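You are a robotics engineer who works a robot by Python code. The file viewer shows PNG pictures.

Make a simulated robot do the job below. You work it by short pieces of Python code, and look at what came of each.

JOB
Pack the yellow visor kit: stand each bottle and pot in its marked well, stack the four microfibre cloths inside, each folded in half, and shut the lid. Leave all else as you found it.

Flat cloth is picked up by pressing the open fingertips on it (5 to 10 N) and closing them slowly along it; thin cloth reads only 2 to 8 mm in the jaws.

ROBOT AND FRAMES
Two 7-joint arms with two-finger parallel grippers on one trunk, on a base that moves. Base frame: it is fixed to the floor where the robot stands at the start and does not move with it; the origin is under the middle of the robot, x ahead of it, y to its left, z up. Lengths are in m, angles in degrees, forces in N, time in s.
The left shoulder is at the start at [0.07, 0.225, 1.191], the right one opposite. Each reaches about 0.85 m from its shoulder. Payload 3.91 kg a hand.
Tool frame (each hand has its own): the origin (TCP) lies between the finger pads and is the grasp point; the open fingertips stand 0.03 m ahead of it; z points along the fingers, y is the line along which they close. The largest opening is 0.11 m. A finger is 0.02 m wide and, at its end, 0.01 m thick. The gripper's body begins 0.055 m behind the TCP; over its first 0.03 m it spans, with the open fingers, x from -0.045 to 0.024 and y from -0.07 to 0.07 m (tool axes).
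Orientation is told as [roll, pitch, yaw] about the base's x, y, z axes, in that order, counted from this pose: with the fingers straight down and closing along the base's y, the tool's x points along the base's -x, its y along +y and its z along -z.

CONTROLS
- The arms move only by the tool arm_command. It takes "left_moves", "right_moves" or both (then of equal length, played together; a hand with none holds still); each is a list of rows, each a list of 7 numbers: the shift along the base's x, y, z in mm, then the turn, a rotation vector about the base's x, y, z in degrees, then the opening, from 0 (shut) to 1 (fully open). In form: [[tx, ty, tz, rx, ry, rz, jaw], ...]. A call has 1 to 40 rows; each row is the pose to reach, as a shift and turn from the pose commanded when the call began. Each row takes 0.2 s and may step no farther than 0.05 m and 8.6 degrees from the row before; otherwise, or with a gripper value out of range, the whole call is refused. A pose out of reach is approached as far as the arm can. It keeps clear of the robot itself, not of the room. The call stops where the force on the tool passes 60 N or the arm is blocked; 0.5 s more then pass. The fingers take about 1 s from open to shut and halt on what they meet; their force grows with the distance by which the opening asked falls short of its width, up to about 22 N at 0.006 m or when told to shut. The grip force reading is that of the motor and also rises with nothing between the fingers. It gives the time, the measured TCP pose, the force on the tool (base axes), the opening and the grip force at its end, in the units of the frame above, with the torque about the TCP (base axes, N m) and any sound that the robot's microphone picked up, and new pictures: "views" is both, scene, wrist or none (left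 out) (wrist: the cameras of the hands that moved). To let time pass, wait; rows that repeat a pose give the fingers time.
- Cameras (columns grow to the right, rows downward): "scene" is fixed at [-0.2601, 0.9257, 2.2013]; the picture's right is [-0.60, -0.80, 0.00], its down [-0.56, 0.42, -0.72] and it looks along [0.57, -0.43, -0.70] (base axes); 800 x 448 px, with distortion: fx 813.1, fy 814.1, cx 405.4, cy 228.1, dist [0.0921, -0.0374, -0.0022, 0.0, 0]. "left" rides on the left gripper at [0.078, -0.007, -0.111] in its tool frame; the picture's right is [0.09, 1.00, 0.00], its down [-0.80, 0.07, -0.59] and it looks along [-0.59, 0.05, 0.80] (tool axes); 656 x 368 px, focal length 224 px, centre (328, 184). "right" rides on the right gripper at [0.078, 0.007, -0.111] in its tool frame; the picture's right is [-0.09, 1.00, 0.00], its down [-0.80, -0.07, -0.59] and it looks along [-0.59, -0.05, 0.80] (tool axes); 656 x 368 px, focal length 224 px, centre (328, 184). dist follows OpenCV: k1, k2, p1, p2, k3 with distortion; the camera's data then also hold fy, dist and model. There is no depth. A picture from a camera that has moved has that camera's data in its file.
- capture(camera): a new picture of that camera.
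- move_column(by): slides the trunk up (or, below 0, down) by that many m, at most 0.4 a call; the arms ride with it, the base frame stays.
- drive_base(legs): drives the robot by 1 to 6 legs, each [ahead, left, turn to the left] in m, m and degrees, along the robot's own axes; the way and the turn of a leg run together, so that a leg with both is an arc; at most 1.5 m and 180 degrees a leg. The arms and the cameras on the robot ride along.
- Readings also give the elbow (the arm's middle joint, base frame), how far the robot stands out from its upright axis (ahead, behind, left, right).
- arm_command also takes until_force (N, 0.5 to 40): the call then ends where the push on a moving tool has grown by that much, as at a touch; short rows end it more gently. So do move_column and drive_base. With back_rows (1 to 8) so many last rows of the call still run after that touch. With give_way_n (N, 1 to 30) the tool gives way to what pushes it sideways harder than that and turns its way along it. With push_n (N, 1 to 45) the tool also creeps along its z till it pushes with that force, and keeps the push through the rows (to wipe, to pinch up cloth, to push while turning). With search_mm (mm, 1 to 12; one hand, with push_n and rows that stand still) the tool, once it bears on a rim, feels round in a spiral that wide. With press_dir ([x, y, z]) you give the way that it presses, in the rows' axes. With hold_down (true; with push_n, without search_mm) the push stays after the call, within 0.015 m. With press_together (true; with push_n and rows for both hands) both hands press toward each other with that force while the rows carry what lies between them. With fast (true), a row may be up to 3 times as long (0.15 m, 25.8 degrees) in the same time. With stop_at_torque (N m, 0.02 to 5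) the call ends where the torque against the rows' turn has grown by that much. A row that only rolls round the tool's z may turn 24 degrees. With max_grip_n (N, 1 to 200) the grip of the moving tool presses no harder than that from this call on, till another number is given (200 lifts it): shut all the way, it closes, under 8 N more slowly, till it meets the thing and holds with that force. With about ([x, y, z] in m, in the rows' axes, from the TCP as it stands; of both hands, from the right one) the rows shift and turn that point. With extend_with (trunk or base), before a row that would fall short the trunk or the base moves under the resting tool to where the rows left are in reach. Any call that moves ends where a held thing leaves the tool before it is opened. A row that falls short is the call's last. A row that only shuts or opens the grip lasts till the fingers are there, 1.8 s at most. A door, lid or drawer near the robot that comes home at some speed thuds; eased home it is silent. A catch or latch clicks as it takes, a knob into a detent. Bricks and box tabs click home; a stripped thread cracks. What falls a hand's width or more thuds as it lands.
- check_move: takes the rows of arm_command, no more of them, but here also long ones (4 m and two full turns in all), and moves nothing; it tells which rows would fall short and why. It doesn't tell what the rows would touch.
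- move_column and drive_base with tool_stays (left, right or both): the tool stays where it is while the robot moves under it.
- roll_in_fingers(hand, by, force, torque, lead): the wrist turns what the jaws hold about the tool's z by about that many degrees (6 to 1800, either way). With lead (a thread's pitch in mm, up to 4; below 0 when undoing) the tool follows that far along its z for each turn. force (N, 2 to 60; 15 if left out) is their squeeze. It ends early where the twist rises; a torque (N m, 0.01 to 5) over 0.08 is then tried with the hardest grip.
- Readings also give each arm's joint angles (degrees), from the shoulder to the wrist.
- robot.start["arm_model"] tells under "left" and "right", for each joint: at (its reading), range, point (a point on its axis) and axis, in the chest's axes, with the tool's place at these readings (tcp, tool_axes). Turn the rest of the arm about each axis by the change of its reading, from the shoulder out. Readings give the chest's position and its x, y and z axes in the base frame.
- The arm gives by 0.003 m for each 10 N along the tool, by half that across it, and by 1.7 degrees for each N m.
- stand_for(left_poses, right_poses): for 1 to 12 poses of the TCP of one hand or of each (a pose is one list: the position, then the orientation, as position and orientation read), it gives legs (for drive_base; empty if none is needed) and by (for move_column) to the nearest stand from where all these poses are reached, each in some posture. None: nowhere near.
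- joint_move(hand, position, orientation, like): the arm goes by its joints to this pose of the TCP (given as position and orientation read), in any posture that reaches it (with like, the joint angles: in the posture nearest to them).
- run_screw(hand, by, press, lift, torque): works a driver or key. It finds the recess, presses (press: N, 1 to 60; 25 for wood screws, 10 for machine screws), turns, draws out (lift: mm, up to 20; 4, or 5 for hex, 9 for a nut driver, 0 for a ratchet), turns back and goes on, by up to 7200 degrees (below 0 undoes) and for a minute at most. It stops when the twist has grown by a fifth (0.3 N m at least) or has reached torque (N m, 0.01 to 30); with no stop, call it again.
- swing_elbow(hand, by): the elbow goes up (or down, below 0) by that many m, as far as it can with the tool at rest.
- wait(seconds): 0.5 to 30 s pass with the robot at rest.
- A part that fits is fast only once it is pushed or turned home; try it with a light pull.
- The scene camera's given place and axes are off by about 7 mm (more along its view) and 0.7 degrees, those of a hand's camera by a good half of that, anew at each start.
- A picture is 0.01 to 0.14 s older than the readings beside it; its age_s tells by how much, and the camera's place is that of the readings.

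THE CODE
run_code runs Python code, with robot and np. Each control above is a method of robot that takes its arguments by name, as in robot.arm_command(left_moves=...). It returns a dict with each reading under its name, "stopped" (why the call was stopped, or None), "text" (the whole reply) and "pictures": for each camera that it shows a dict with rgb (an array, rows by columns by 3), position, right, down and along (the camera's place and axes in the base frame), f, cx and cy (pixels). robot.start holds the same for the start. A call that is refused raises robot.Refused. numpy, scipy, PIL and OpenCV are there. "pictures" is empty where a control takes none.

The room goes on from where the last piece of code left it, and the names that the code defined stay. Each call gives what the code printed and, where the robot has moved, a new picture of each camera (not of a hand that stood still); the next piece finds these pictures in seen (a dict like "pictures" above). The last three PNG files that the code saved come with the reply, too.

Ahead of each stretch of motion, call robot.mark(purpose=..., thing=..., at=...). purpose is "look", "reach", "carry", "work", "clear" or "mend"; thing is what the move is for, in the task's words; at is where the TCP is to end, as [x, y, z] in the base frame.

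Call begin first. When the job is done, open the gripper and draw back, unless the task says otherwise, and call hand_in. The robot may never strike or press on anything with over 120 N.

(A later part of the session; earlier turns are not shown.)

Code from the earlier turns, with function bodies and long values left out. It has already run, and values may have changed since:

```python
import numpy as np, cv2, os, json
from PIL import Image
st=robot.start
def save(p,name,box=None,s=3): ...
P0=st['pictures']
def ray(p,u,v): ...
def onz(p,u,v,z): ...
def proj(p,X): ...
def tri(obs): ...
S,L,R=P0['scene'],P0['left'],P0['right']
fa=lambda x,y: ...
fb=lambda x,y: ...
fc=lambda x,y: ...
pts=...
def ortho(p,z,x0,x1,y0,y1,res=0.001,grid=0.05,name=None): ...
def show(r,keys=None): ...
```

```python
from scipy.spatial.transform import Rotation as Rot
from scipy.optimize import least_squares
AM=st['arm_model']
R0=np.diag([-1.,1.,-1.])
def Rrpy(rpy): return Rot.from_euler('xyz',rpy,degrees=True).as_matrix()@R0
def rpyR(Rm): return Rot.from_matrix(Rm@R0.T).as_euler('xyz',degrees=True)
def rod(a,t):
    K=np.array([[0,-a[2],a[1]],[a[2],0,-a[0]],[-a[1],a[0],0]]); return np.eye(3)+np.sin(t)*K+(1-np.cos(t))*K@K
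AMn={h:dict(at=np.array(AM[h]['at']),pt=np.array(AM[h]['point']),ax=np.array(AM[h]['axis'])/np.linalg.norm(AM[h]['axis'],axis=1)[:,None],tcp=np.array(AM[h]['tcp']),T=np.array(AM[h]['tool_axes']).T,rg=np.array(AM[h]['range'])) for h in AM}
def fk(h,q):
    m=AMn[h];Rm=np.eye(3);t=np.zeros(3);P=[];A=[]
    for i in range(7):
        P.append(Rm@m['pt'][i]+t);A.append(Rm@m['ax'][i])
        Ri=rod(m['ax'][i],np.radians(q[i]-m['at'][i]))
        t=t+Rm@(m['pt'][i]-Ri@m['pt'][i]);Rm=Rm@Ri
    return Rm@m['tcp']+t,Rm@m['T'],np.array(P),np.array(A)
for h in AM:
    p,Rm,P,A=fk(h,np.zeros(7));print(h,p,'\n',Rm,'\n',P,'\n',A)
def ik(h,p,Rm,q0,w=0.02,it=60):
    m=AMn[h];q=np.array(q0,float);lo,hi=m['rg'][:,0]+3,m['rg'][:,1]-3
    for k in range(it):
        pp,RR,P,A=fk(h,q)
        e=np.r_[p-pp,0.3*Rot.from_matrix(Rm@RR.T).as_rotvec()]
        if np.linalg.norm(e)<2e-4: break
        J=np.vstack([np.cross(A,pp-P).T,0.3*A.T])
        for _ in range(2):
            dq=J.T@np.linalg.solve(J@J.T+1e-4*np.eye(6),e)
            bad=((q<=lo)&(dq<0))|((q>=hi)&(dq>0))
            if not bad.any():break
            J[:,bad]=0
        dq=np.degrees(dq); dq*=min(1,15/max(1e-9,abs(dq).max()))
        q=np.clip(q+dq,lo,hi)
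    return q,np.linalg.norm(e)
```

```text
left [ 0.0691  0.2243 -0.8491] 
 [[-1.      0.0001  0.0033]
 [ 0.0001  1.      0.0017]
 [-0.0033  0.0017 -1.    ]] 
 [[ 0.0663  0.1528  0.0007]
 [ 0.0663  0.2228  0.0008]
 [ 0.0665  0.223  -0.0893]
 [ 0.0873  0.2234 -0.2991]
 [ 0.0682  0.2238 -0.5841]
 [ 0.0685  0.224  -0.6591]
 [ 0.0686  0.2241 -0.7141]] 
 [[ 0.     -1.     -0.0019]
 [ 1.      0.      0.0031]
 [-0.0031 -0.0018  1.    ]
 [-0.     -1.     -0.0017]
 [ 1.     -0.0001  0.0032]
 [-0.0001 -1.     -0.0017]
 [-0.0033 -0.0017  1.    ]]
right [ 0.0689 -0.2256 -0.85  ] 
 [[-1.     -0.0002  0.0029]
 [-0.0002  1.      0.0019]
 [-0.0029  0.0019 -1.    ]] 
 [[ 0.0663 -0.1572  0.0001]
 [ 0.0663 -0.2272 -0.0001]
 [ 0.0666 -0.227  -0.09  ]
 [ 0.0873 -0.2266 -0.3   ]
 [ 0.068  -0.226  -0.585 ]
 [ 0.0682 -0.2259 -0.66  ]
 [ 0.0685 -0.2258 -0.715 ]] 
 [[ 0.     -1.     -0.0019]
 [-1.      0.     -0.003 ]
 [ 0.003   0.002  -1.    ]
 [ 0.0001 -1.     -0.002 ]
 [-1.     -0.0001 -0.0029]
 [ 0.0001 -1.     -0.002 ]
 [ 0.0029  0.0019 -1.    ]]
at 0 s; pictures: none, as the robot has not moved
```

```python
TH=7.8
def uv2xy(u,v,th=None):
    t=np.radians(TH if th is None else th);return np.array([u*np.cos(t)-v*np.sin(t),u*np.sin(t)+v*np.cos(t)])
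def xy2uv(x,y,th=None):
    t=np.radians(TH if th is None else th);return np.array([x*np.cos(t)+y*np.sin(t),-x*np.sin(t)+y*np.cos(t)])
bot0={'white':(.4615,.2009),'brown':(.447,.287),'black':(.491,.2896),'green':(.452,.3371),'wax':(.5009,.4351),'red':(.507,.488),'blue':(.412,.4557),'silver':(.5605,.2532)}
wpx={'blue':(247,358),'green':(474,320),'white':(700,284),'red':(924,247),'brown':(386,506),'wax':(611,464),'black':(840,432),'silver':(1058,390)}
well0={k:np.array([0.95-r*0.0003-0.004,0.57-c*0.0003]) for k,(c,r) in wpx.items()}
for k in bot0: print(k,xy2uv(*bot0[k]),well0[k],xy2uv(*well0[k]))
def nullwalk(h,p,Rm,q,sgn,n=150):
    out=[];prev=None;m=AMn[h]
    for i in range(n):
        pp,RR,P,A=fk(h,q);J=np.vstack([np.cross(A,pp-P).T,0.3*A.T]);N=np.linalg.svd(J)[2][-1]
        if prev is None: N=N*sgn
        elif N@prev<0:N=-N
        prev=N;q2=q+N*5
        if (q2<m['rg'][:,0]).any() or (q2>m['rg'][:,1]).any():break
        q,e=ik(h,p,Rm,q2)
        if e>1e-3:break
        out.append(np.r_[q,fk(h,q)[2][3]])
    return np.array(out)
np.set_printoptions(precision=2)
for h in ['left','right']:
    sy=1 if h=='left' else -1
    p=np.array([0.38,0.17*sy,-0.33]);Rm=Rrpy([0,-15,0])
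    for q0 in [AMn[h]['at'],[0,0,0,90,0,-75,0]]:
        q,e=ik(h,p,Rm,q0,it=200);print(h,q,e)
        for s in (1,-1):
            o=nullwalk(h,p,Rm,q,s)
            if len(o):print(o[::max(1,len(o)//6)],'\n end',o[-1])
np.set_printoptions(precision=4)
```

```text
white [0.4845 0.1364] [0.8608 0.36  ] [0.9017 0.2398]
brown [0.4818 0.2237] [0.7942 0.4542] [0.8485 0.3422]
black [0.5258 0.2203] [0.8164 0.318 ] [0.852  0.2043]
green [0.4936 0.2726] [0.85   0.4278] [0.9002 0.3085]
wax [0.5553 0.3631] [0.8068 0.3867] [0.8518 0.2736]
red [0.5685 0.4147] [0.8719 0.2928] [0.9036 0.1718]
blue [0.47   0.3956] [0.8386 0.4959] [0.8981 0.3775]
silver [0.5897 0.1748] [0.829  0.2526] [0.8556 0.1378]
left [-63.   139.37  41.44 130.55 -50.73 -16.91 169.  ] 0.007174269995218059
left [ -13.77    8.84  -13.75  132.5     4.91 -102.73   11.53] 0.00018277091581574343
[[ -14.22    7.04  -12.25  132.5     0.88 -102.68   13.27    0.01    0.26   -0.29]
 [ -12.1   -20.      8.31  130.39  -54.33 -106.82   36.3     0.03    0.12   -0.28]
 [ -12.1   -20.      8.31  130.39  -54.33 -106.82   36.3     0.03    0.12   -0.28]
 [ -12.1   -20.      8.31  130.39  -54.33 -106.82   36.3     0.03    0.12   -0.28]
 [ -12.1   -20.      8.31  130.39  -54.33 -106.82   36.3     0.03    0.12   -0.28]
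 [ -12.1   -20.      8.31  130.39  -54.33 -106.82   36.3     0.03    0.12   -0.28]] 
 end [ -12.1   -20.      8.31  130.39  -54.33 -106.82   36.3     0.03    0.12   -0.28]
[[ -13.24   10.62  -15.3   132.44    8.92 -102.78    9.79    0.02    0.27   -0.29]
 [  13.98   38.67  -52.99  128.27   77.12 -112.    -16.4     0.14    0.4    -0.23]
 [  13.98   38.67  -52.99  128.27   77.12 -112.    -16.4     0.14    0.4    -0.23]
 [  13.98   38.67  -52.99  128.27   77.12 -112.    -16.4     0.14    0.4    -0.23]
 [  13.98   38.67  -52.99  128.27   77.12 -112.    -16.4     0.14    0.4    -0.23]
 [  13.98   38.67  -52.99  128.27   77.12 -112.    -16.4     0.14    0.4    -0.23]] 
 end [  13.98   38.67  -52.99  128.27   77.12 -112.    -16.4     0.14    0.4    -0.23]
right [ 81.55  51.7  -97.27 128.08 -78.29 -27.05 164.49] 1.4939552458630955e-05
[[ 78.5   51.93 -93.85 127.88 -80.05 -27.86 164.05   0.26  -0.45  -0.04]
 [ 76.86  52.   -92.01 127.77 -81.   -28.29 163.82   0.26  -0.45  -0.05]
 [ 76.86  52.   -92.01 127.77 -81.   -28.29 163.82   0.26  -0.45  -0.05]
 [ 76.86  52.   -92.01 127.77 -81.   -28.29 163.82   0.26  -0.45  -0.05]
 [ 76.86  52.   -92.01 127.77 -81.   -28.29 163.82   0.26  -0.45  -0.05]
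 [ 76.86  52.   -92.01 127.77 -81.   -28.29 163.82   0.26  -0.45  -0.05]] 
 end [ 76.86  52.   -92.01 127.77 -81.   -28.29 163.82   0.26  -0.45  -0.05]
[[  84.58   51.36 -100.67  128.27  -76.5   -26.25  164.96    0.27   -0.45   -0.02]
 [ 104.49   45.63 -123.25  129.57  -63.22  -20.79  169.      0.28   -0.43    0.05]
 [ 104.49   45.63 -123.25  129.57  -63.22  -20.79  169.      0.28   -0.43    0.05]
 [ 104.49   45.63 -123.25  129.57  -63.22  -20.79  169.      0.28   -0.43    0.05]
 [ 104.49   45.63 -123.25  129.57  -63.22  -20.79  169.      0.28   -0.43    0.05]
 [ 104.49   45.63 -123.25  129.57  -63.22  -20.79  169.      0.28   -0.43    0.05]] 
 end [ 104.49   45.63 -123.25  129.57  -63.22  -20.79  169.      0.28   -0.43    0.05]
right [ -13.27    9.69  -14.88  132.45    5.32 -102.97   12.44] 2.76607518929366e-07
[[ -13.76    7.89  -13.35  132.47    1.3  -102.93   14.18    0.02   -0.26   -0.29]
 [ -12.    -20.      7.75  130.29  -55.26 -107.24   37.63    0.03   -0.13   -0.28]
 [ -12.    -20.      7.75  130.29  -55.26 -107.24   37.63    0.03   -0.13   -0.28]
 [ -12.    -20.      7.75  130.29  -55.26 -107.24   37.63    0.03   -0.13   -0.28]
 [ -12.    -20.      7.75  130.29  -55.26 -107.24   37.63    0.03   -0.13   -0.28]
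 [ -12.    -20.      7.75  130.29  -55.26 -107.24   37.63    0.03   -0.13   -0.28]] 
 end [ -12.    -20.      7.75  130.29  -55.26 -107.24   37.63    0.03   -0.13   -0.28]
[[ -12.69   11.46  -16.43  132.41    9.33 -103.04   10.71    0.02   -0.28   -0.29]
 [  14.54   38.55  -53.74  128.33   76.12 -112.    -14.92    0.14   -0.4    -0.23]
 [  14.54   38.55  -53.74  128.33   76.12 -112.    -14.92    0.14   -0.4    -0.23]
 [  14.54   38.55  -53.74  128.33   76.12 -112.    -14.92    0.14   -0.4    -0.23]
 [  14.54   38.55  -53.74  128.33   76.12 -112.    -14.92    0.14   -0.4    -0.23]
 [  14.54   38.55  -53.74  128.33   76.12 -112.    -14.92    0.14   -0.4    -0.23]] 
 end [  14.54   38.55  -53.74  128.33   76.12 -112.    -14.92    0.14   -0.4    -0.23]
at 0 s; pictures: none, as the robot has not moved
```

```python
def ony(p,u,v,y):
    o,d=ray(p,u,v); return o+d*(y-o[1])/d[1]
for px in [(560+375/3,100+625/3),(560+380/3,100+960/3),(560+470/3,100+1040/3),(560+640/3,100+820/3),(560+610/3,100+1030/3)]:
    print(ony(S,*px,0.135))
def ikbest(h,p,Rm):
    best=None
    for q0 in ([0,0,0,90,0,-75,0],[30,10,-20*1,60,0,-75,0],[10,20,-40,90,20,-75,0]):
        q,e=ik(h,p,Rm,q0,it=100)
        mg=min((q-AMn[h]['rg'][:,0]).min(),(AMn[h]['rg'][:,1]-q).min())
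        if best is None or (e<1e-3 and (best[1]>1e-3 or mg>best[2]+5)): best=(q,e,mg)
    return best
def evalst(u0,v0,dz,poses):
    for n,h,u,v,z,tilt,yaw in poses:
        p=np.array([u-u0,v-v0,z-1.191-dz]);q,e,mg=ikbest(h,p,Rrpy([0,-tilt,yaw]))
        el=fk(h,q)[2][3]
        print('%-10s %-5s'%(n,h),np.round(q).astype(int),'err %.3f'%e,'elbow',np.round(el+[u0,v0,1.191+dz],2))
poses=[(k,'right',*xy2uv(*bot0[k]),0.885,15,0) for k in bot0]+[('w'+k,'right',*xy2uv(*well0[k]),0.885,15,0) for k in bot0]
evalst(0.20,0.48,0.10,poses)
print()
cp=[]
for n,u,v,z in [('teal',.574,.565,.85),('orange',.867,.565,.85),('orangeUp',.867,.565,1.03),('boxUp',.80,.254,1.0),('box',.67,.254,.86)]:
    cp+=[(n,'left',u,v+.1,z,0,-90),(n,'right',u,v-.1,z,0,90)]
evalst(0.26,0.41,0.08,cp)
```

```text
[0.1119 0.135  1.2818]
[0.0471 0.135  1.0703]
[-0.0098  0.135   1.0685]
[-0.0324  0.135   1.2849]
[-0.0634  0.135   1.1508]
white      right [-24 -20  22 132  44 -89 -74] err 0.000 elbow [0.17 0.35 1.02]
brown      right [-42 -14  10 138  -6 -80 -11] err 0.000 elbow [0.09 0.32 1.06]
black      right [-32 -10  10 132  -5 -85  -9] err 0.000 elbow [0.13 0.3  1.03]
green      right [-40   9  -7 137   4 -81   7] err 0.000 elbow [0.09 0.21 1.05]
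wax        right [-13  20 -33 125  15 -90  23] err 0.000 elbow [0.22 0.16 1.01]
red        right [ -2  19 -45 119  19 -93  29] err 0.000 elbow [0.27 0.17 1.  ]
blue       right [ -6  38 -59 133  19 -90  46] err 0.000 elbow [0.25 0.08 1.04]
silver     right [-14 -12  21 121 -10 -90 -14] err 0.000 elbow [0.21 0.31 1.  ]
wwhite     right [ 45   1   1  44  -1 -74  -1] err 0.000 elbow [0.49 0.25 1.09]
wbrown     right [ 33  -4 -11  63   5 -81   6] err 0.000 elbow [0.44 0.28 1.05]
wblack     right [ 32   2   6  64  -3 -81  -3] err 0.000 elbow [0.44 0.24 1.05]
wgreen     right [ 45  -4  -5  44   3 -74   4] err 0.000 elbow [0.49 0.27 1.09]
wwax       right [ 32  -1  -3  64   1 -82   1] err 0.000 elbow [0.44 0.26 1.05]
wred       right [ 47   6   7  40  -4 -73  -5] err 0.000 elbow [0.5  0.22 1.1 ]
wblue      right [ 48  -9 -10  39   5 -72   8] err 0.000 elbow [0.5  0.3  1.11]
wsilver    right [ 35   6  13  59  -7 -80  -8] err 0.000 elbow [0.45 0.22 1.06]

teal       left  [ -17  -20   25  124  -46 -104  -75] err 0.000 elbow [0.26 0.54 0.99]
teal       right [  -4   -5  -40  103  -25 -105  -26] err 0.000 elbow [0.32 0.22 0.97]
orange     left  [ 37   4   9  54 -45 -93 -55] err 0.000 elbow [0.52 0.66 1.05]
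orange     right [ 56 -20 -19  20 -23 -77 -40] err 0.000 elbow [0.57 0.29 1.13]
orangeUp   left  [  40    1    6   76   -7 -112  -88] err 0.035 elbow [0.54 0.64 1.06]
orangeUp   right [  54  -20  -29   52   36 -111  -91] err 0.013 elbow [0.56 0.29 1.12]
boxUp      left  [  37  -20  -22   72   -5 -112  -56] err 0.011 elbow [0.51 0.52 1.06]
boxUp      right [  22   -1    6   96   -8 -112  -89] err 0.049 elbow [0.46 0.18 1.  ]
box        left  [   8  -13  -30   89  -27 -104  -32] err 0.000 elbow [0.39 0.56 0.99]
box        right [   2  -16   25  108  -50 -110  -67] err 0.000 elbow [0.35 0.26 0.98]
at 0 s; pictures: none, as the robot has not moved
```

```python
import time
def ik2(h,p,Rm,q0=None,it=60):
    m=AMn[h];q=np.array([5,15,-10,95,0,-70,0] if q0 is None else q0,float);lo,hi=m['rg'][:,0].astype(float),m['rg'][:,1].astype(float)
    for k in range(it):
        pp,RR,P,A=fk(h,q)
        e=np.r_[p-pp,0.3*Rot.from_matrix(Rm@RR.T).as_rotvec()]
        J=np.vstack([np.cross(A,pp-P).T,0.3*A.T])
        Ji=J.T@np.linalg.inv(J@J.T+1e-4*np.eye(6))
        g=np.exp(-(q-lo)/15)-np.exp(-(hi-q)/15)-0.002*np.array([0,0,q[2],0,q[4],0,0])
        dq=np.degrees(Ji@e)+(np.eye(7)-Ji@J)@g*(12 if k<it-6 else 0)
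        dq*=min(1,15/max(1e-9,abs(dq).max()))
        q=np.clip(q+dq,lo,hi)
    return q,np.linalg.norm(e),min((q-lo).min(),(hi-q).min())
def rel(u0,v0,hd,dz,u,v,z,rpy):
    Rz=Rot.from_euler('z',-hd,degrees=True).as_matrix()
    return Rz@np.array([u-u0,v-v0,z-1.191-dz]),Rz@Rrpy(rpy)
def evalst(u0,v0,hd,dz,poses,pr=False):
    ms=[]
    for n,h,u,v,z,tilt,yaw in poses:
        q,e,mg=ik2(h,*rel(u0,v0,hd,dz,u,v,z,[0,-tilt,yaw]),it=35)
        ms.append(mg if e<1e-3 else -e*1000)
        if pr: print('%-10s %-5s'%(n,h),np.round(q).astype(int),'err %.3f mg %.0f'%(e,mg))
    i=int(np.argmin(ms));return round(ms[i],1),poses[i][0]
def bposes(t):
    o=[]
    for k in ['white','brown','green','blue','red']:
        o+=[(k,'right',*xy2uv(*bot0[k]),0.885,t,0),(k+'Up','right',*(xy2uv(*bot0[k])+[-0.0,0]),0.97,t,0)]
    for k in ['blue','red']:
        o+=[('w'+k,'right',*xy2uv(*well0[k]),0.885,t,0)]
    return o
t0=time.time();res=[]
for t in (15,25):
  for u0 in (0.18,0.22,0.26):
    for v0 in (0.40,0.47,0.54):
      for dz in (0.1,0.15,0.2):
        res.append((evalst(u0,v0,0,dz,bposes(t)),t,u0,v0,dz))
res.sort(reverse=True)
for r in res[:14]:print(r)
print(time.time()-t0)
```

```text
((np.float64(6.0), 'whiteUp'), 25, 0.22, 0.4, 0.2)
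((np.float64(5.2), 'brownUp'), 25, 0.22, 0.47, 0.2)
((np.float64(3.3), 'greenUp'), 25, 0.26, 0.54, 0.2)
((np.float64(3.3), 'brownUp'), 15, 0.26, 0.4, 0.2)
((np.float64(0.8), 'whiteUp'), 25, 0.26, 0.4, 0.2)
((np.float64(-9.5), 'brownUp'), 15, 0.22, 0.4, 0.15)
((np.float64(-12.0), 'brownUp'), 25, 0.26, 0.47, 0.2)
((np.float64(-13.4), 'white'), 15, 0.18, 0.47, 0.15)
((np.float64(-13.9), 'wblue'), 25, 0.18, 0.47, 0.2)
((np.float64(-16.9), 'brownUp'), 15, 0.22, 0.47, 0.15)
((np.float64(-18.4), 'wblue'), 15, 0.22, 0.4, 0.2)
((np.float64(-19.5), 'brownUp'), 15, 0.18, 0.4, 0.1)
((np.float64(-19.5), 'blueUp'), 15, 0.18, 0.54, 0.1)
((np.float64(-20.3), 'whiteUp'), 25, 0.18, 0.47, 0.15)
5.182325124740601
at 0 s; pictures: none, as the robot has not moved
```

```python
print(evalst(0.22,0.42,0,0.2,bposes(25),True))
def bposes2(t,up=0.96):
    o=[]
    for k,h in [('white','right'),('brown','right'),('green','right'),('blue','left'),('red','left'),('wax','left')]:
        o+=[(k,h,*xy2uv(*bot0[k]),0.885,t,0),(k+'Up',h,*(xy2uv(*bot0[k])+[0.01,0]),up,t,0),('w'+k,h,*xy2uv(*well0[k]),0.885,t,0)]
    return o
res=[]
for t in (15,25):
  for u0 in (0.18,0.21,0.24):
    for v0 in (0.2,0.25,0.3):
      for dz in (0.1,0.15,0.2):
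        res.append((evalst(u0,v0,0,dz,bposes2(t)),t,u0,v0,dz))
res.sort(reverse=True)
for r in res[:8]:print(r)
res=[]
for t in (20,30):
  for u0,v0,hd in [(0.2,0.36,0),(0.23,0.38,0),(0.2,0.55,-20),(0.24,0.55,-20),(0.28,0.55,-20),(0.24,0.62,-30),(0.28,0.62,-30),(0.3,0.66,-30),(0.26,0.6,0),(0.3,0.62,0),(0.3,0.66,-10)]:
      for dz in (0.1,0.15,0.2,0.24):
        res.append((evalst(u0,v0,hd,dz,bposes(t)),t,u0,v0,hd,dz))
res.sort(reverse=True)
for r in res[:10]:print(r)
```

```text
white      right [-51  13   8 122 -16 -45  22] err 0.000 mg 15
whiteUp    right [-54   9  19 137 -36 -53  35] err 0.000 mg 7
brown      right [-43  31 -23 123  18 -50  23] err 0.000 mg 21
brownUp    right [-46  42 -24 138  22 -61  27] err 0.000 mg 6
green      right [-32  31 -39 119  33 -55  18] err 0.000 mg 25
greenUp    right [ -7  53 -67 135  43 -71  35] err 0.000 mg 9
blue       right [ -8  20 -76 106  71 -61   7] err 0.000 mg 13
blueUp     right [ 30  35 -98 126   8 -91  88] err 0.000 mg 18
red        right [  7  20 -72 100  37 -72  37] err 0.000 mg 43
redUp      right [ 16  27 -73 115  16 -87  59] err 0.000 mg 28
wblue      right [ 46 -10 -28  24  -2 -47  31] err 0.000 mg 13
wred       right [ 36   5  -4  41  -8 -51   9] err 0.000 mg 28
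(np.float64(5.5), 'brownUp')
((np.float64(-26.5), 'wred'), 25, 0.24, 0.25, 0.15)
((np.float64(-34.6), 'wred'), 15, 0.24, 0.25, 0.15)
((np.float64(-35.2), 'wgreen'), 25, 0.24, 0.2, 0.15)
((np.float64(-38.4), 'wred'), 25, 0.24, 0.25, 0.2)
((np.float64(-38.8), 'wred'), 25, 0.21, 0.25, 0.15)
((np.float64(-39.6), 'wred'), 15, 0.21, 0.25, 0.1)
((np.float64(-42.8), 'wred'), 25, 0.18, 0.25, 0.1)
((np.float64(-51.6), 'wred'), 15, 0.24, 0.25, 0.2)
((np.float64(8.8), 'greenUp'), 30, 0.28, 0.55, -20, 0.2)
((np.float64(7.7), 'greenUp'), 30, 0.26, 0.6, 0, 0.24)
((np.float64(5.0), 'greenUp'), 30, 0.3, 0.62, 0, 0.24)
((np.float64(4.9), 'blueUp'), 20, 0.3, 0.62, 0, 0.24)
((np.float64(3.9), 'blueUp'), 30, 0.26, 0.6, 0, 0.2)
((np.float64(3.6), 'whiteUp'), 30, 0.23, 0.38, 0, 0.2)
((np.float64(3.2), 'blueUp'), 30, 0.3, 0.62, 0, 0.2)
((np.float64(-1.2), 'whiteUp'), 20, 0.26, 0.6, 0, 0.24)
((np.float64(-14.5), 'wblue'), 20, 0.23, 0.38, 0, 0.2)
((np.float64(-15.8), 'wblue'), 30, 0.23, 0.38, 0, 0.24)
at 0 s; pictures: none, as the robot has not moved
```

```python
for pose in [('a','right',0.47,0.36,1.02,10,0),('b','right',0.48,0.38,1.0,15,0),('c','right',0.47,0.39,1.0,15,20),('d','right',0.46,0.39,1.0,15,30),('e','right',0.47,0.396,0.885,25,30),('e','right',0.47,0.396,0.885,25,15),('f','right',0.47,0.396,0.96,25,15),('g','right',0.9,0.378,0.885,25,15),('g','right',0.9,0.378,0.95,25,15)]:
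    evalst(0.225,0.43,0,0.2,[pose],True)
D=uv2xy(0.225,0.43);print(D)
```

```text
a          right [ -13   30  -49  137    1 -100   54] err 0.000 mg 7
b          right [ -3  34 -60 133   0 -96  65] err 0.000 mg 11
c          right [-10  32 -55 134  -4 -91  45] err 0.000 mg 10
d          right [-15  32 -51 136  -6 -88  34] err 0.000 mg 8
e          right [-25  26 -52 116  27 -55   0] err 0.000 mg 28
e          right [-20  24 -62 113  49 -56   1] err 0.000 mg 31
f          right [  30   40 -105  128   29  -80   58] err 0.000 mg 16
g          right [ 42  -7 -21  31  -8 -48  14] err 0.000 mg 16
g          right [ 37  -5 -19  50 -11 -61  16] err 0.000 mg 18
[0.1646 0.4566]
at 0 s; pictures: none, as the robot has not moved
```

```python
LOG=[]   # (tag, pictures, reading)
def brief(r):
    ks=['stopped','time','left_position','left_orientation','left_width','left_contact_force','right_position','right_orientation','right_width','right_finger_force','right_contact_force','left_joint angles','right_joint angles','robot x, y, heading','chest position']
    print({k:r[k] for k in ks if k in r})
robot.mark(purpose='reach',thing='blue WASH bottle',at=[0.412,0.456,0.885])
r=robot.move_column(by=0.2);print(r['text'])
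q,e,mg=ik2('right',*rel(0.225,0.43,0,0.2,0.475,0.38,1.01,[0,-15,10]));print(q,e,mg)
try:
    r=robot.joint_move(hand='right',position=[0.25,-0.05,1.01],orientation=[0,-15,10],like=[float(x) for x in q]);print(r['text'])
except robot.Refused as ex: print('refused',ex)
```

```text
time: 3.0
left_position: [0.328, 0.4087, 1.3925]
left_orientation: [-0.1, 0.2, 0.1]
left_contact_force: [-0.1, -0.2, -1.1]
left_ft_torque: [0.03, 0.0, -0.04]
left_width: 0.11
left_finger_force: 0.1
left_joint angles: [15.8, 143.4, -0.2, 113.5, -84.0, 54.7, 108.6]
left_elbow: [0.024, 0.404, 1.629]
right_position: [0.5173, -0.0248, 1.4427]
right_orientation: [-0.1, 0.2, 0.1]
right_contact_force: [0.1, 0.6, -0.3]
right_ft_torque: [-0.13, 0.04, 0.03]
right_width: 0.11
right_finger_force: 0.0
right_joint angles: [148.8, -12.8, -143.3, 58.7, -83.7, 80.9, 133.9]
right_elbow: [0.234, -0.147, 1.632]
trunk travel left (down, up): [-0.886, 0.054]
robot x, y, heading: [-0.0035, 0.0004, -0.4]
stands out: [0.57, 0.26, 0.48, 0.29]
chest position: [0.0047, 0.0028, 1.3915]
chest axes: [[1.0, 0.0, -0.0034], [0.0, 1.0, -0.002], [0.0034, 0.002, 1.0]]
[ -9.5433  31.8187 -52.5913 135.3828  -8.2357 -94.1847  57.3837] 1.45423739866145e-13 8.617237944316855
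refused it found no way there; nothing moved
at 3 s; pictures: scene, right, left
```

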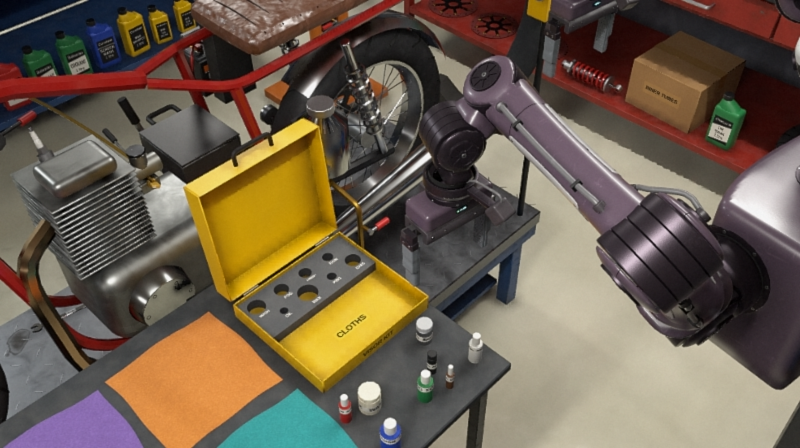

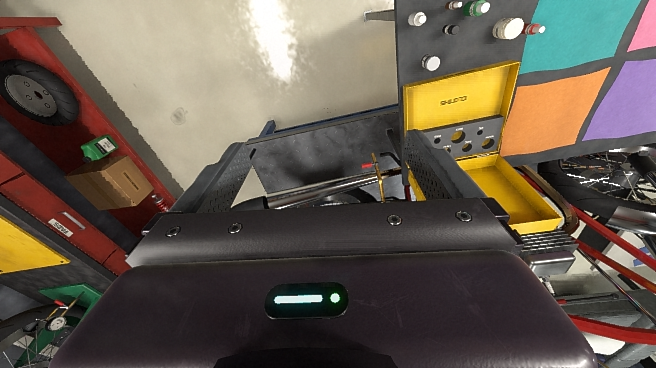

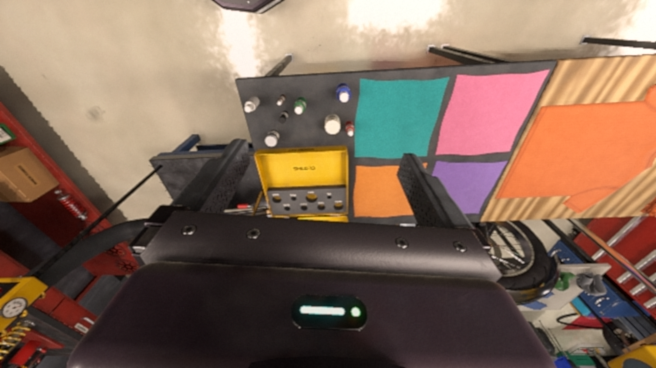

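```python
P1=dict(seen)
cur=r
def path_eval(h,q0,q1,n=30):
    T=np.array([fk(h,q0+(q1-q0)*s)[0] for s in np.linspace(0,1,n)])
    a,b=T[0],T[-1];d=b-a;s=np.clip((T-a)@d/(d@d),0,1)
    dev=np.linalg.norm(T-(a+s[:,None]*d),axis=1).max()
    return dev,min(a[2],b[2])-T[:,2].min(),T
q0=np.array(cur['right_joint angles'])
dev,sink,T=path_eval('right',q0,q);print(dev,sink);print(T[::3])
out=[]
for x in (0.25,0.3,0.4,0.5):
  for y in (-0.05,-0.15,-0.3):
    for z in (-0.38,-0.33,-0.28):
      for t in (15,30):
        qq,e,mg=ik2('right',np.array([x,y,z]),Rrpy([0,-t,0]),it=35)
        if e<1e-3:
            dev,sink,T=path_eval('right',q0,qq);out.append((round(dev,3),round(sink,3),x,y,z,t,round(mg),np.round(qq)))
out.sort(key=lambda a:a[0])
for o in out[:10]:print(o)
c=robot.check_move(right_moves=[[-260,-25,-430,0,-15,0,1]]);print(c['text'])
c=robot.check_move(right_moves=[[-100,-25,-430,0,-15,0,1],[-260,-25,-550,0,-25,0,1],[-100,-25,-430,0,-25,0,1],[160,-25,-500,0,-25,0,1],[160,-25,-550,0,-25,0,1]]);print(c['text'])
```

```text
0.25269942483810814 0.0
[[ 0.5086 -0.03    0.054 ]
 [ 0.5155 -0.0245 -0.0955]
 [ 0.4825  0.0102 -0.2268]
 [ 0.4203  0.0683 -0.3197]
 [ 0.3528  0.1341 -0.3615]
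 [ 0.3071  0.1861 -0.3597]
 [ 0.2956  0.2045 -0.3406]
 [ 0.3066  0.1789 -0.332 ]
 [ 0.3124  0.1118 -0.3454]
 [ 0.2878  0.0178 -0.3699]]
(np.float64(0.182), np.float64(0.008), 0.3, -0.05, -0.38, 30, 12, array([ 28.,  41., -87., 132.,   4., -91.,  84.]))
(np.float64(0.188), np.float64(0.065), 0.25, -0.05, -0.33, 30, 2, array([  20.,   40.,  -79.,  142.,  -16., -102.,   97.]))
(np.float64(0.19), np.float64(0.041), 0.25, -0.05, -0.38, 30, 9, array([  36.,   40., -100.,  135.,   -5.,  -95.,  102.]))
(np.float64(0.208), np.float64(0.033), 0.3, -0.05, -0.33, 30, 6, array([ 17.,  38., -70., 138.,  -6., -98.,  81.]))
(np.float64(0.243), np.float64(0.063), 0.3, -0.05, -0.28, 30, 1, array([  11.,   32.,  -61.,  143.,   -7., -107.,   73.]))
(np.float64(0.246), np.float64(0.0), 0.25, -0.05, -0.38, 15, 9, array([ -3.,  33., -60., 135.,  -1., -97.,  67.]))
(np.float64(0.246), np.float64(0.0), 0.3, -0.15, -0.38, 30, 4, array([ 11.,  62., -77., 140.,  28., -75.,  57.]))
(np.float64(0.265), np.float64(0.0), 0.4, -0.05, -0.38, 30, 24, array([ 13.,  30., -60., 120.,  14., -86.,  50.]))
(np.float64(0.266), np.float64(0.028), 0.25, -0.05, -0.33, 15, 3, array([  -4.,   29.,  -56.,  141.,   -3., -107.,   64.]))
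(np.float64(0.281), np.float64(0.0), 0.4, -0.05, -0.33, 30, 18, array([ 11.,  27., -53., 126.,   7., -93.,  51.]))
right hand would fall short: row 1 (row 1: joint 5, 7 at its end (1 is at the shoulder); short by 0.338 m and 11.0 degrees; another posture of the arm reaches the last pose; with extend_with the robot looks for a place from which the rows are in reach)
right hand would fall short: row 1 (row 1: joint 5, 7 at its end (1 is at the shoulder); short by 0.16 m and 6.0 degrees; another posture of the arm reaches the last pose; with extend_with the robot looks for a place from which the rows are in reach)
at 3 s; pictures: scene
```

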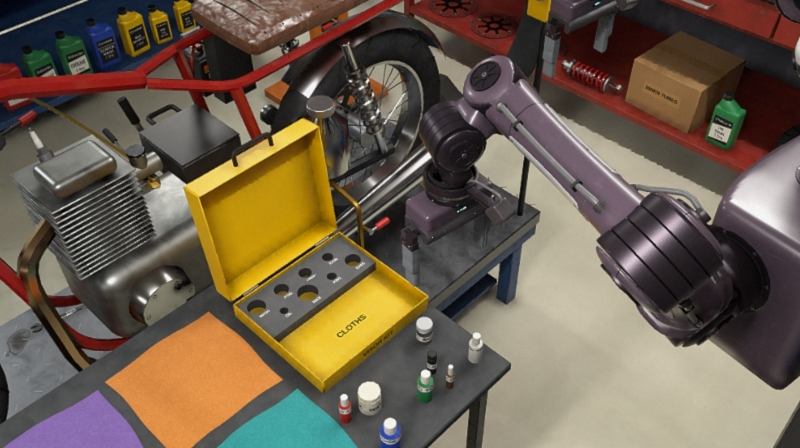

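```python
def nullset(h,p,Rm,q):
    o=[q[None]]
    for s in (1,-1):
        w=nullwalk(h,p,Rm,q,s,n=50)
        if len(w):o.append(w[:,:7])
    return np.vstack(o)
out=[]
for x in (0.25,0.29):
  for y in (-0.05,0.0):
    for z in (-0.40,-0.37):
      for t,yw in ((15,0),(20,0),(25,0),(25,15),(20,-15)):
        Rm=Rrpy([0,-t,yw]);p=np.array([x,y,z])
        qq,e,mg=ik2('right',p,Rm,it=35)
        if e>1e-3: continue
        best=None
        for q1 in nullset('right',p,Rm,qq)[::2]:
            dev,sink,T=path_eval('right',q0,q1,16)
            mg=min((q1-AMn['right']['rg'][:,0]).min(),(AMn['right']['rg'][:,1]-q1).min())
            if sink<0.04 and mg>6 and (best is None or dev<best[0]):best=(round(float(dev),3),round(float(sink),3),x,y,z,t,yw,round(mg),np.round(q1))
        if best:out.append(best)
out.sort(key=lambda a:a[0])
for o in out[:24]:print(o)
```

```text
(0.103, 0.015, 0.25, -0.05, -0.4, 25, 15, 6, array([  7.,  32., -58., 131., -78., -86., 128.]))
(0.11, 0.012, 0.25, 0.0, -0.4, 25, 15, 10, array([  4.,  22., -58., 125., -74., -93., 121.]))
(0.117, 0.0, 0.29, 0.0, -0.4, 25, 15, 13, array([  7.,  21., -53., 122., -71., -89., 113.]))
(0.121, 0.001, 0.29, -0.05, -0.4, 25, 15, 10, array([  7.,  31., -51., 127., -74., -82., 118.]))
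(0.127, 0.012, 0.25, 0.0, -0.4, 25, 0, 13, array([   1.,   18.,  -58.,  123.,  -67., -102.,  125.]))
(0.143, 0.0, 0.29, 0.0, -0.4, 25, 0, 12, array([   1.,   14.,  -50.,  119.,  -72., -100.,  122.]))
(0.145, 0.022, 0.25, 0.0, -0.37, 25, 15, 13, array([ -2.,  22., -54., 131., -60., -96., 102.]))
(0.146, 0.008, 0.25, -0.05, -0.4, 25, 0, 15, array([ -1.,  28., -54., 129., -68., -96., 126.]))
(0.157, 0.03, 0.25, 0.0, -0.37, 25, 0, 11, array([   1.,   20.,  -60.,  128.,  -50., -104.,  110.]))
(0.163, 0.0, 0.25, 0.0, -0.4, 20, 0, 15, array([  -3.,   18.,  -54.,  124.,  -54., -100.,  109.]))
(0.168, 0.0, 0.29, -0.05, -0.4, 25, 0, 12, array([ -1.,  23., -45., 126., -72., -94., 121.]))
(0.169, 0.013, 0.25, -0.05, -0.37, 25, 15, 6, array([ -4.,  34., -50., 138., -54., -89.,  98.]))
(0.174, 0.0, 0.29, 0.0, -0.37, 25, 15, 17, array([ -3.,  16., -45., 127., -63., -95.,  96.]))
(0.178, 0.0, 0.25, 0.0, -0.4, 20, -15, 8, array([  -3.,   15.,  -55.,  121.,  -51., -107.,  121.]))
(0.178, 0.008, 0.29, 0.0, -0.37, 25, 0, 14, array([   3.,   19.,  -55.,  125.,  -46., -101.,  102.]))
(0.18, 0.028, 0.25, -0.05, -0.37, 25, 0, 8, array([  6.,  37., -65., 136., -30., -97., 100.]))
(0.187, 0.0, 0.29, 0.0, -0.4, 20, 0, 16, array([ -3.,  13., -46., 120., -58., -99., 105.]))
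(0.188, 0.02, 0.25, 0.0, -0.37, 20, 0, 12, array([   2.,   23.,  -63.,  129.,  -26., -103.,   91.]))
(0.192, 0.0, 0.25, -0.05, -0.4, 20, 0, 14, array([ -8.,  27., -47., 130., -55., -95., 107.]))
(0.197, 0.022, 0.25, 0.0, -0.37, 20, -15, 6, array([   4.,   20.,  -65.,  127.,  -23., -109.,  104.]))
(0.197, 0.0, 0.29, 0.0, -0.4, 20, -15, 11, array([  -1.,   13.,  -50.,  118.,  -49., -104.,  114.]))
(0.201, 0.0, 0.25, 0.0, -0.4, 15, 0, 14, array([  -8.,   15.,  -49.,  124.,  -46., -101.,   96.]))
(0.204, 0.0, 0.25, -0.05, -0.4, 20, -15, 15, array([  -3.,   29.,  -56.,  129.,  -37., -100.,  111.]))
(0.208, 0.002, 0.29, -0.05, -0.37, 25, 0, 11, array([  4.,  34., -58., 133., -23., -94.,  87.]))
at 3 s; pictures: none, as the robot has not moved
```

```python
try:
    r=robot.joint_move(hand='right',position=[0.255,-0.015,0.995],orientation=[0,-20,5],like=[-3,18,-54,124,-56,-98,108]);print(r['text'])
except robot.Refused as ex: print('refused',ex)
```

```text
time: 9.4
left_position: [0.3276, 0.4085, 1.3935]
left_orientation: [-0.1, 0.2, 0.0]
left_contact_force: [0.3, -1.2, -0.5]
left_ft_torque: [0.13, -0.04, -0.09]
left_width: 0.11
left_finger_force: 0.1
left_joint angles: [15.3, 143.6, -0.2, 113.0, -83.9, 54.8, 108.3]
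left_elbow: [0.026, 0.403, 1.629]
right_position: [0.2548, -0.0152, 0.9952]
right_orientation: [-0.1, -19.7, 5.0]
right_contact_force: [0.2, 0.5, -0.1]
right_ft_torque: [0.01, 0.03, 0.02]
right_width: 0.11
right_finger_force: 0.0
right_joint angles: [-5.1, 22.3, -51.2, 127.9, -52.3, -96.8, 101.7]
right_elbow: [0.058, -0.325, 1.108]
trunk travel left (down, up): [-0.886, 0.054]
robot x, y, heading: [-0.0035, 0.0004, -0.4]
stands out: [0.38, 0.26, 0.48, 0.4]
chest position: [0.0025, 0.0017, 1.3911]
chest axes: [[1.0, 0.0, -0.0018], [0.0, 1.0, -0.0012], [0.0018, 0.0012, 1.0]]
at 9 s; pictures: scene, right
```

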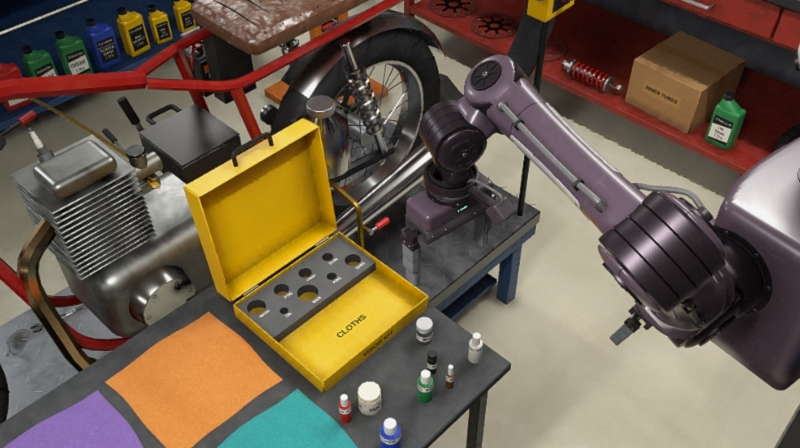

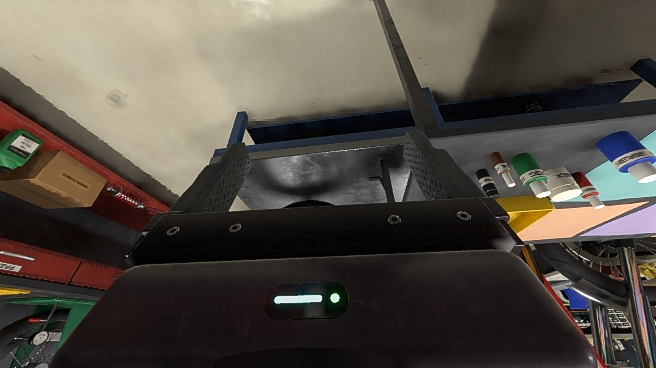

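```python
LOG.append(('ready',dict(seen),r));cur=r
def leg_to(x,y,hd,cur):
    x0,y0,h0=cur['robot x, y, heading'];dth=hd-h0
    a=np.radians(h0+dth/2);d=np.array([x-x0,y-y0])
    k=1 if abs(dth)<1e-3 else np.radians(dth/2)/np.sin(np.radians(dth/2))
    return [float(k*(d[0]*np.cos(a)+d[1]*np.sin(a))),float(k*(-d[0]*np.sin(a)+d[1]*np.cos(a))),float(dth)]
lg=leg_to(*uv2xy(0.145,0.30),TH,cur);print(lg,uv2xy(0.145,0.30))
r=robot.drive_base(legs=[lg]);cur=r;brief(r)
pc=robot.capture(camera='right');P2=pc['pictures']['right'];print(pc['text'])
def savef(p,name,box=None,s=2):
    im=p['rgb']
    if box is not None: im=im[box[1]:box[3],box[0]:box[2]]
    im=cv2.resize(im,None,fx=s,fy=s,interpolation=cv2.INTER_CUBIC)[::-1,::-1]
    Image.fromarray(np.ascontiguousarray(im)).save(name)
savef(P2,'a.png',(160,0,500,220),4)
```

```text
[0.12675472137462931, 0.30923818256237956, 8.2] [0.1029 0.3169]
{'stopped': None, 'time': 11.9, 'left_position': [0.3711, 0.7618, 1.3955], 'left_orientation': [0.1, 0.1, 8.2], 'left_width': 0.11, 'left_contact_force': [-0.6, -0.1, -0.4], 'right_position': [0.3598, 0.3334, 0.9949], 'right_orientation': [0.2, -20.0, 13.1], 'right_width': 0.11, 'right_finger_force': 0.1, 'right_contact_force': [0.3, 0.9, 0.4], 'left_joint angles': [15.4, 143.6, 0.0, 113.1, -84.0, 54.9, 108.4], 'right_joint angles': [-4.5, 23.0, -51.8, 128.0, -52.5, -96.4, 102.6], 'robot x, y, heading': [0.1034, 0.3179, 8.3], 'chest position': [0.1078, 0.3137, 1.3912]}
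taken
at 12 s; pictures: scene, right, left, a.png
```

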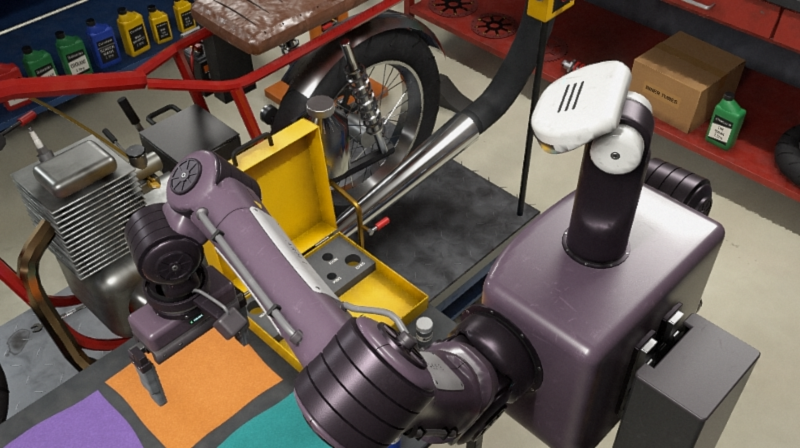

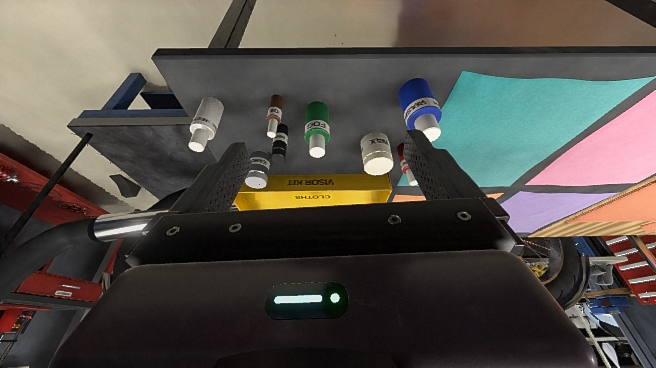

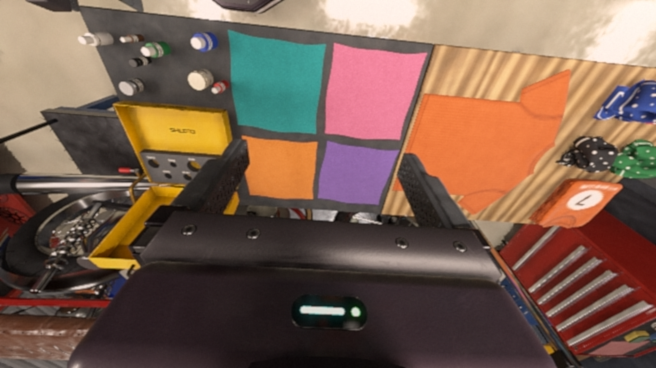

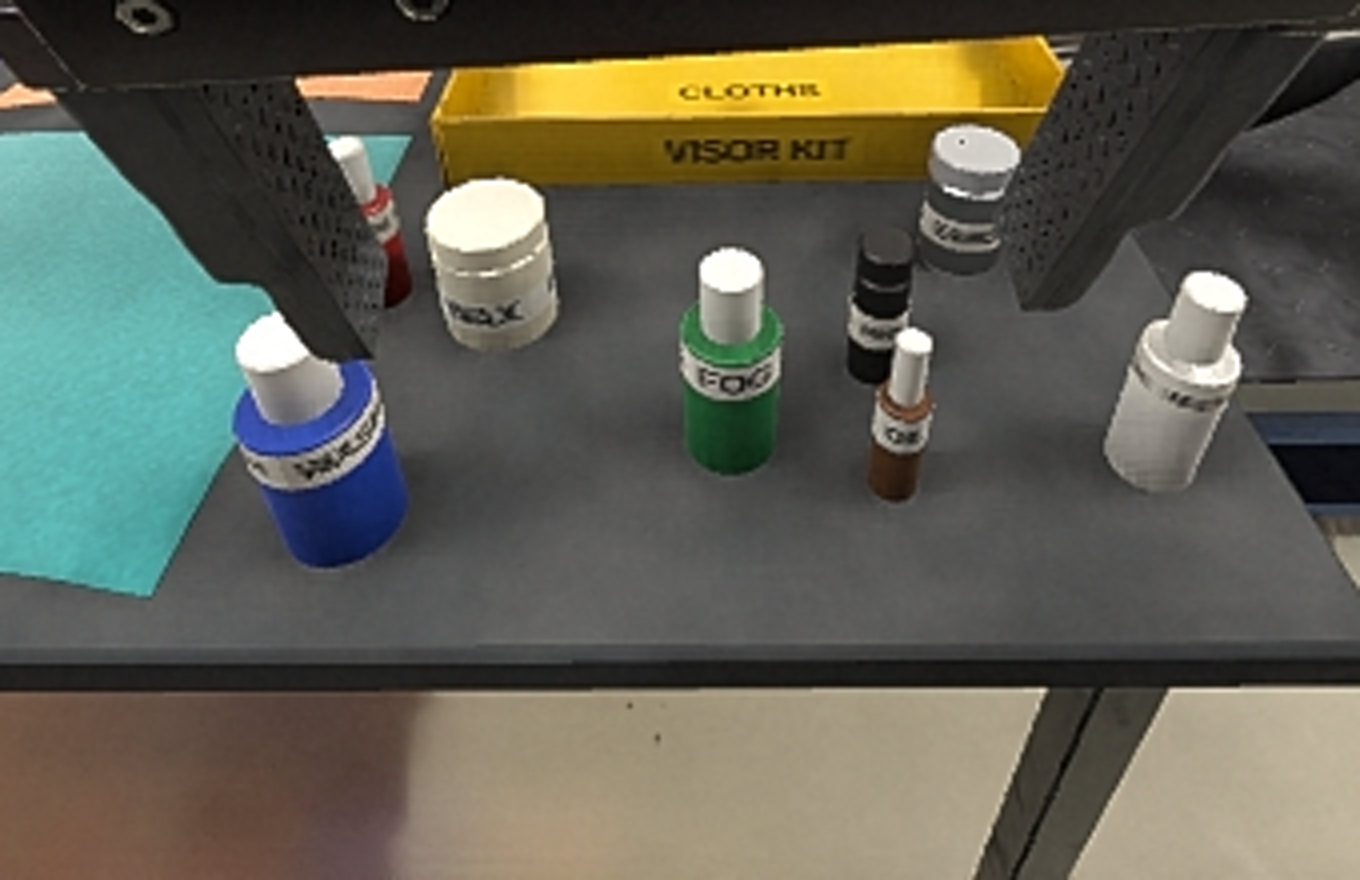

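```python
LOG.append(('via',dict(seen),r));L2=seen['left']
lg=leg_to(*uv2xy(0.225,0.43),TH,cur);print(lg)
r=robot.drive_base(legs=[lg]);cur=r;brief(r)
P3=robot.capture(camera='right')['pictures']['right']
savef(P3,'a.png',(60,0,420,220),4)
```

```text
[0.07997538151715965, 0.12872692933287494, -0.5000000000000009]
{'stopped': None, 'time': 13.9, 'left_position': [0.4403, 0.8991, 1.393], 'left_orientation': [-0.2, 0.2, 7.6], 'left_width': 0.11, 'left_contact_force': [-0.9, 0.7, 0.6], 'right_position': [0.4232, 0.4695, 0.9944], 'right_orientation': [0.0, -19.9, 12.4], 'right_width': 0.11, 'right_finger_force': 0.1, 'right_contact_force': [-0.3, -0.2, 0.0], 'left_joint angles': [15.4, 143.6, -0.1, 113.2, -84.0, 54.9, 108.5], 'right_joint angles': [-4.5, 23.0, -51.9, 128.0, -52.5, -96.4, 102.8], 'robot x, y, heading': [0.1716, 0.45, 7.6], 'chest position': [0.1717, 0.4544, 1.3911]}
at 14 s; pictures: scene, right, left, a.png
```

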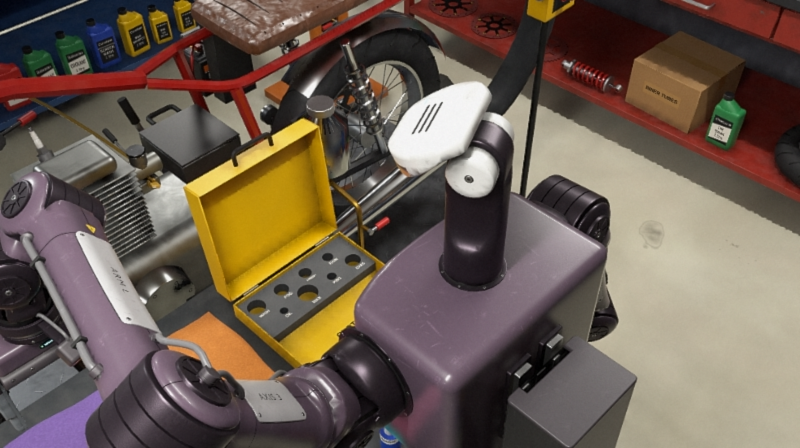

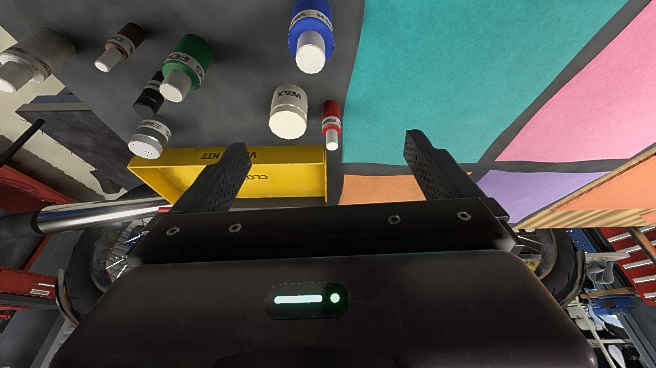

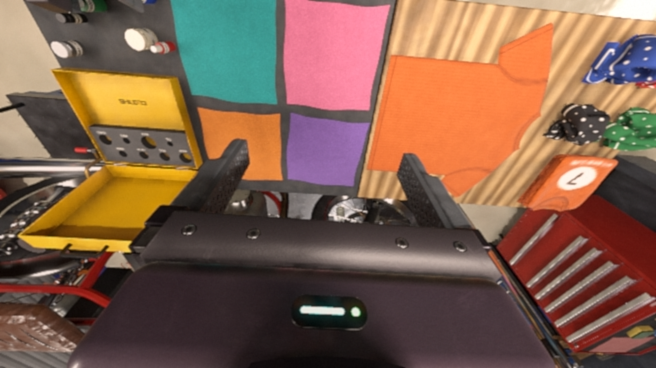

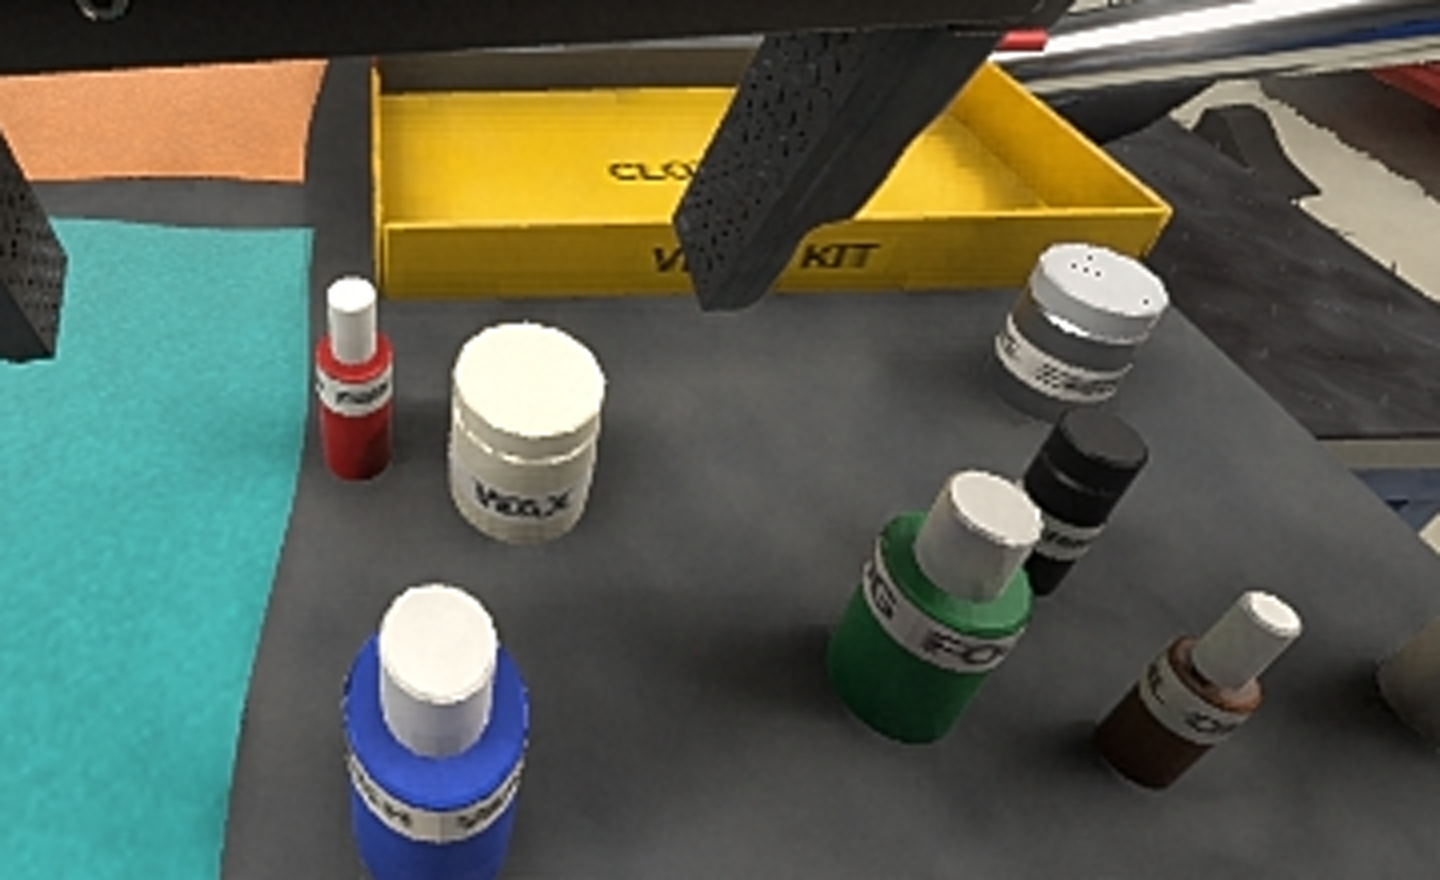

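```python
LOG.append(('stand',dict(seen),r));L3=seen['left'];r3=r
def toolpose(rd,h): return np.array(rd[h+'_position']),Rrpy(rd[h+'_orientation'])
def cam_in_tool(p,rd,h):
    t,Rm=toolpose(rd,h)
    return Rm.T@(p['position']-t),Rm.T@np.array([p['right'],p['down'],p['along']]).T
for p,rd in [(P0['right'],st),(P2,LOG[1][2]),(P3,r3)]:
    print(*cam_in_tool(p,rd,'right'),sep='\n')
def zoom(p,box,s,marks=None,lines=None):
    im=cv2.resize(p['rgb'][box[1]:box[3],box[0]:box[2]],None,fx=s,fy=s,interpolation=cv2.INTER_CUBIC).copy()
    f=lambda q:(int(round(((q[0]-box[0]+.5)*s-.5)*16)),int(round(((q[1]-box[1]+.5)*s-.5)*16)))
    for q in (marks if marks is not None else []): cv2.circle(im,f(q),24,(255,0,255),-1,cv2.LINE_AA,4)
    for ln in (lines or []):
        for a,b in zip(ln[:-1],ln[1:]): cv2.line(im,f(a),f(b),(255,0,255),1,cv2.LINE_AA,4)
    return im
t,Rm=toolpose(r3,'right')
F=np.array([[x,y,0.03] for y in(-0.055,-0.065,0.055,0.065) for x in (0.01,-0.01)])
uvF=proj(P3,t+F@Rm.T);print(uvF)
g=lambda im:(255*(im/255.)**0.6).astype(np.uint8)
a=np.hstack([zoom(P3,(205,125,265,185),12,uvF),zoom(P3,(390,115,450,175),12,uvF)])
b=np.hstack([zoom(P0['right'],(205,125,265,185),12,uvF),zoom(P2,(390,115,450,175),12,uvF)])
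Image.fromarray(g(np.vstack([a,b]))).save('a.png')
```

```text
[ 0.0775  0.0072 -0.1108]
[[-0.0875 -0.8006 -0.5926]
 [ 0.9961 -0.0704 -0.0521]
 [-0.0001 -0.5949  0.8038]]
[ 0.0779  0.0071 -0.1107]
[[-0.0872 -0.8004 -0.5931]
 [ 0.9962 -0.0699 -0.0522]
 [ 0.0003 -0.5954  0.8033]]
[ 0.0777  0.0071 -0.1108]
[[-0.087  -0.8005 -0.593 ]
 [ 0.9961 -0.0698 -0.052 ]
 [ 0.0002 -0.5953  0.8035]]
[[247.8621 147.7717]
 [255.8283 171.6634]
 [233.8902 148.8898]
 [242.8132 172.6294]
 [407.9121 134.9632]
 [404.4859 160.6291]
 [423.0662 133.7505]
 [418.5203 159.5874]]
at 14 s; pictures: a.png
```

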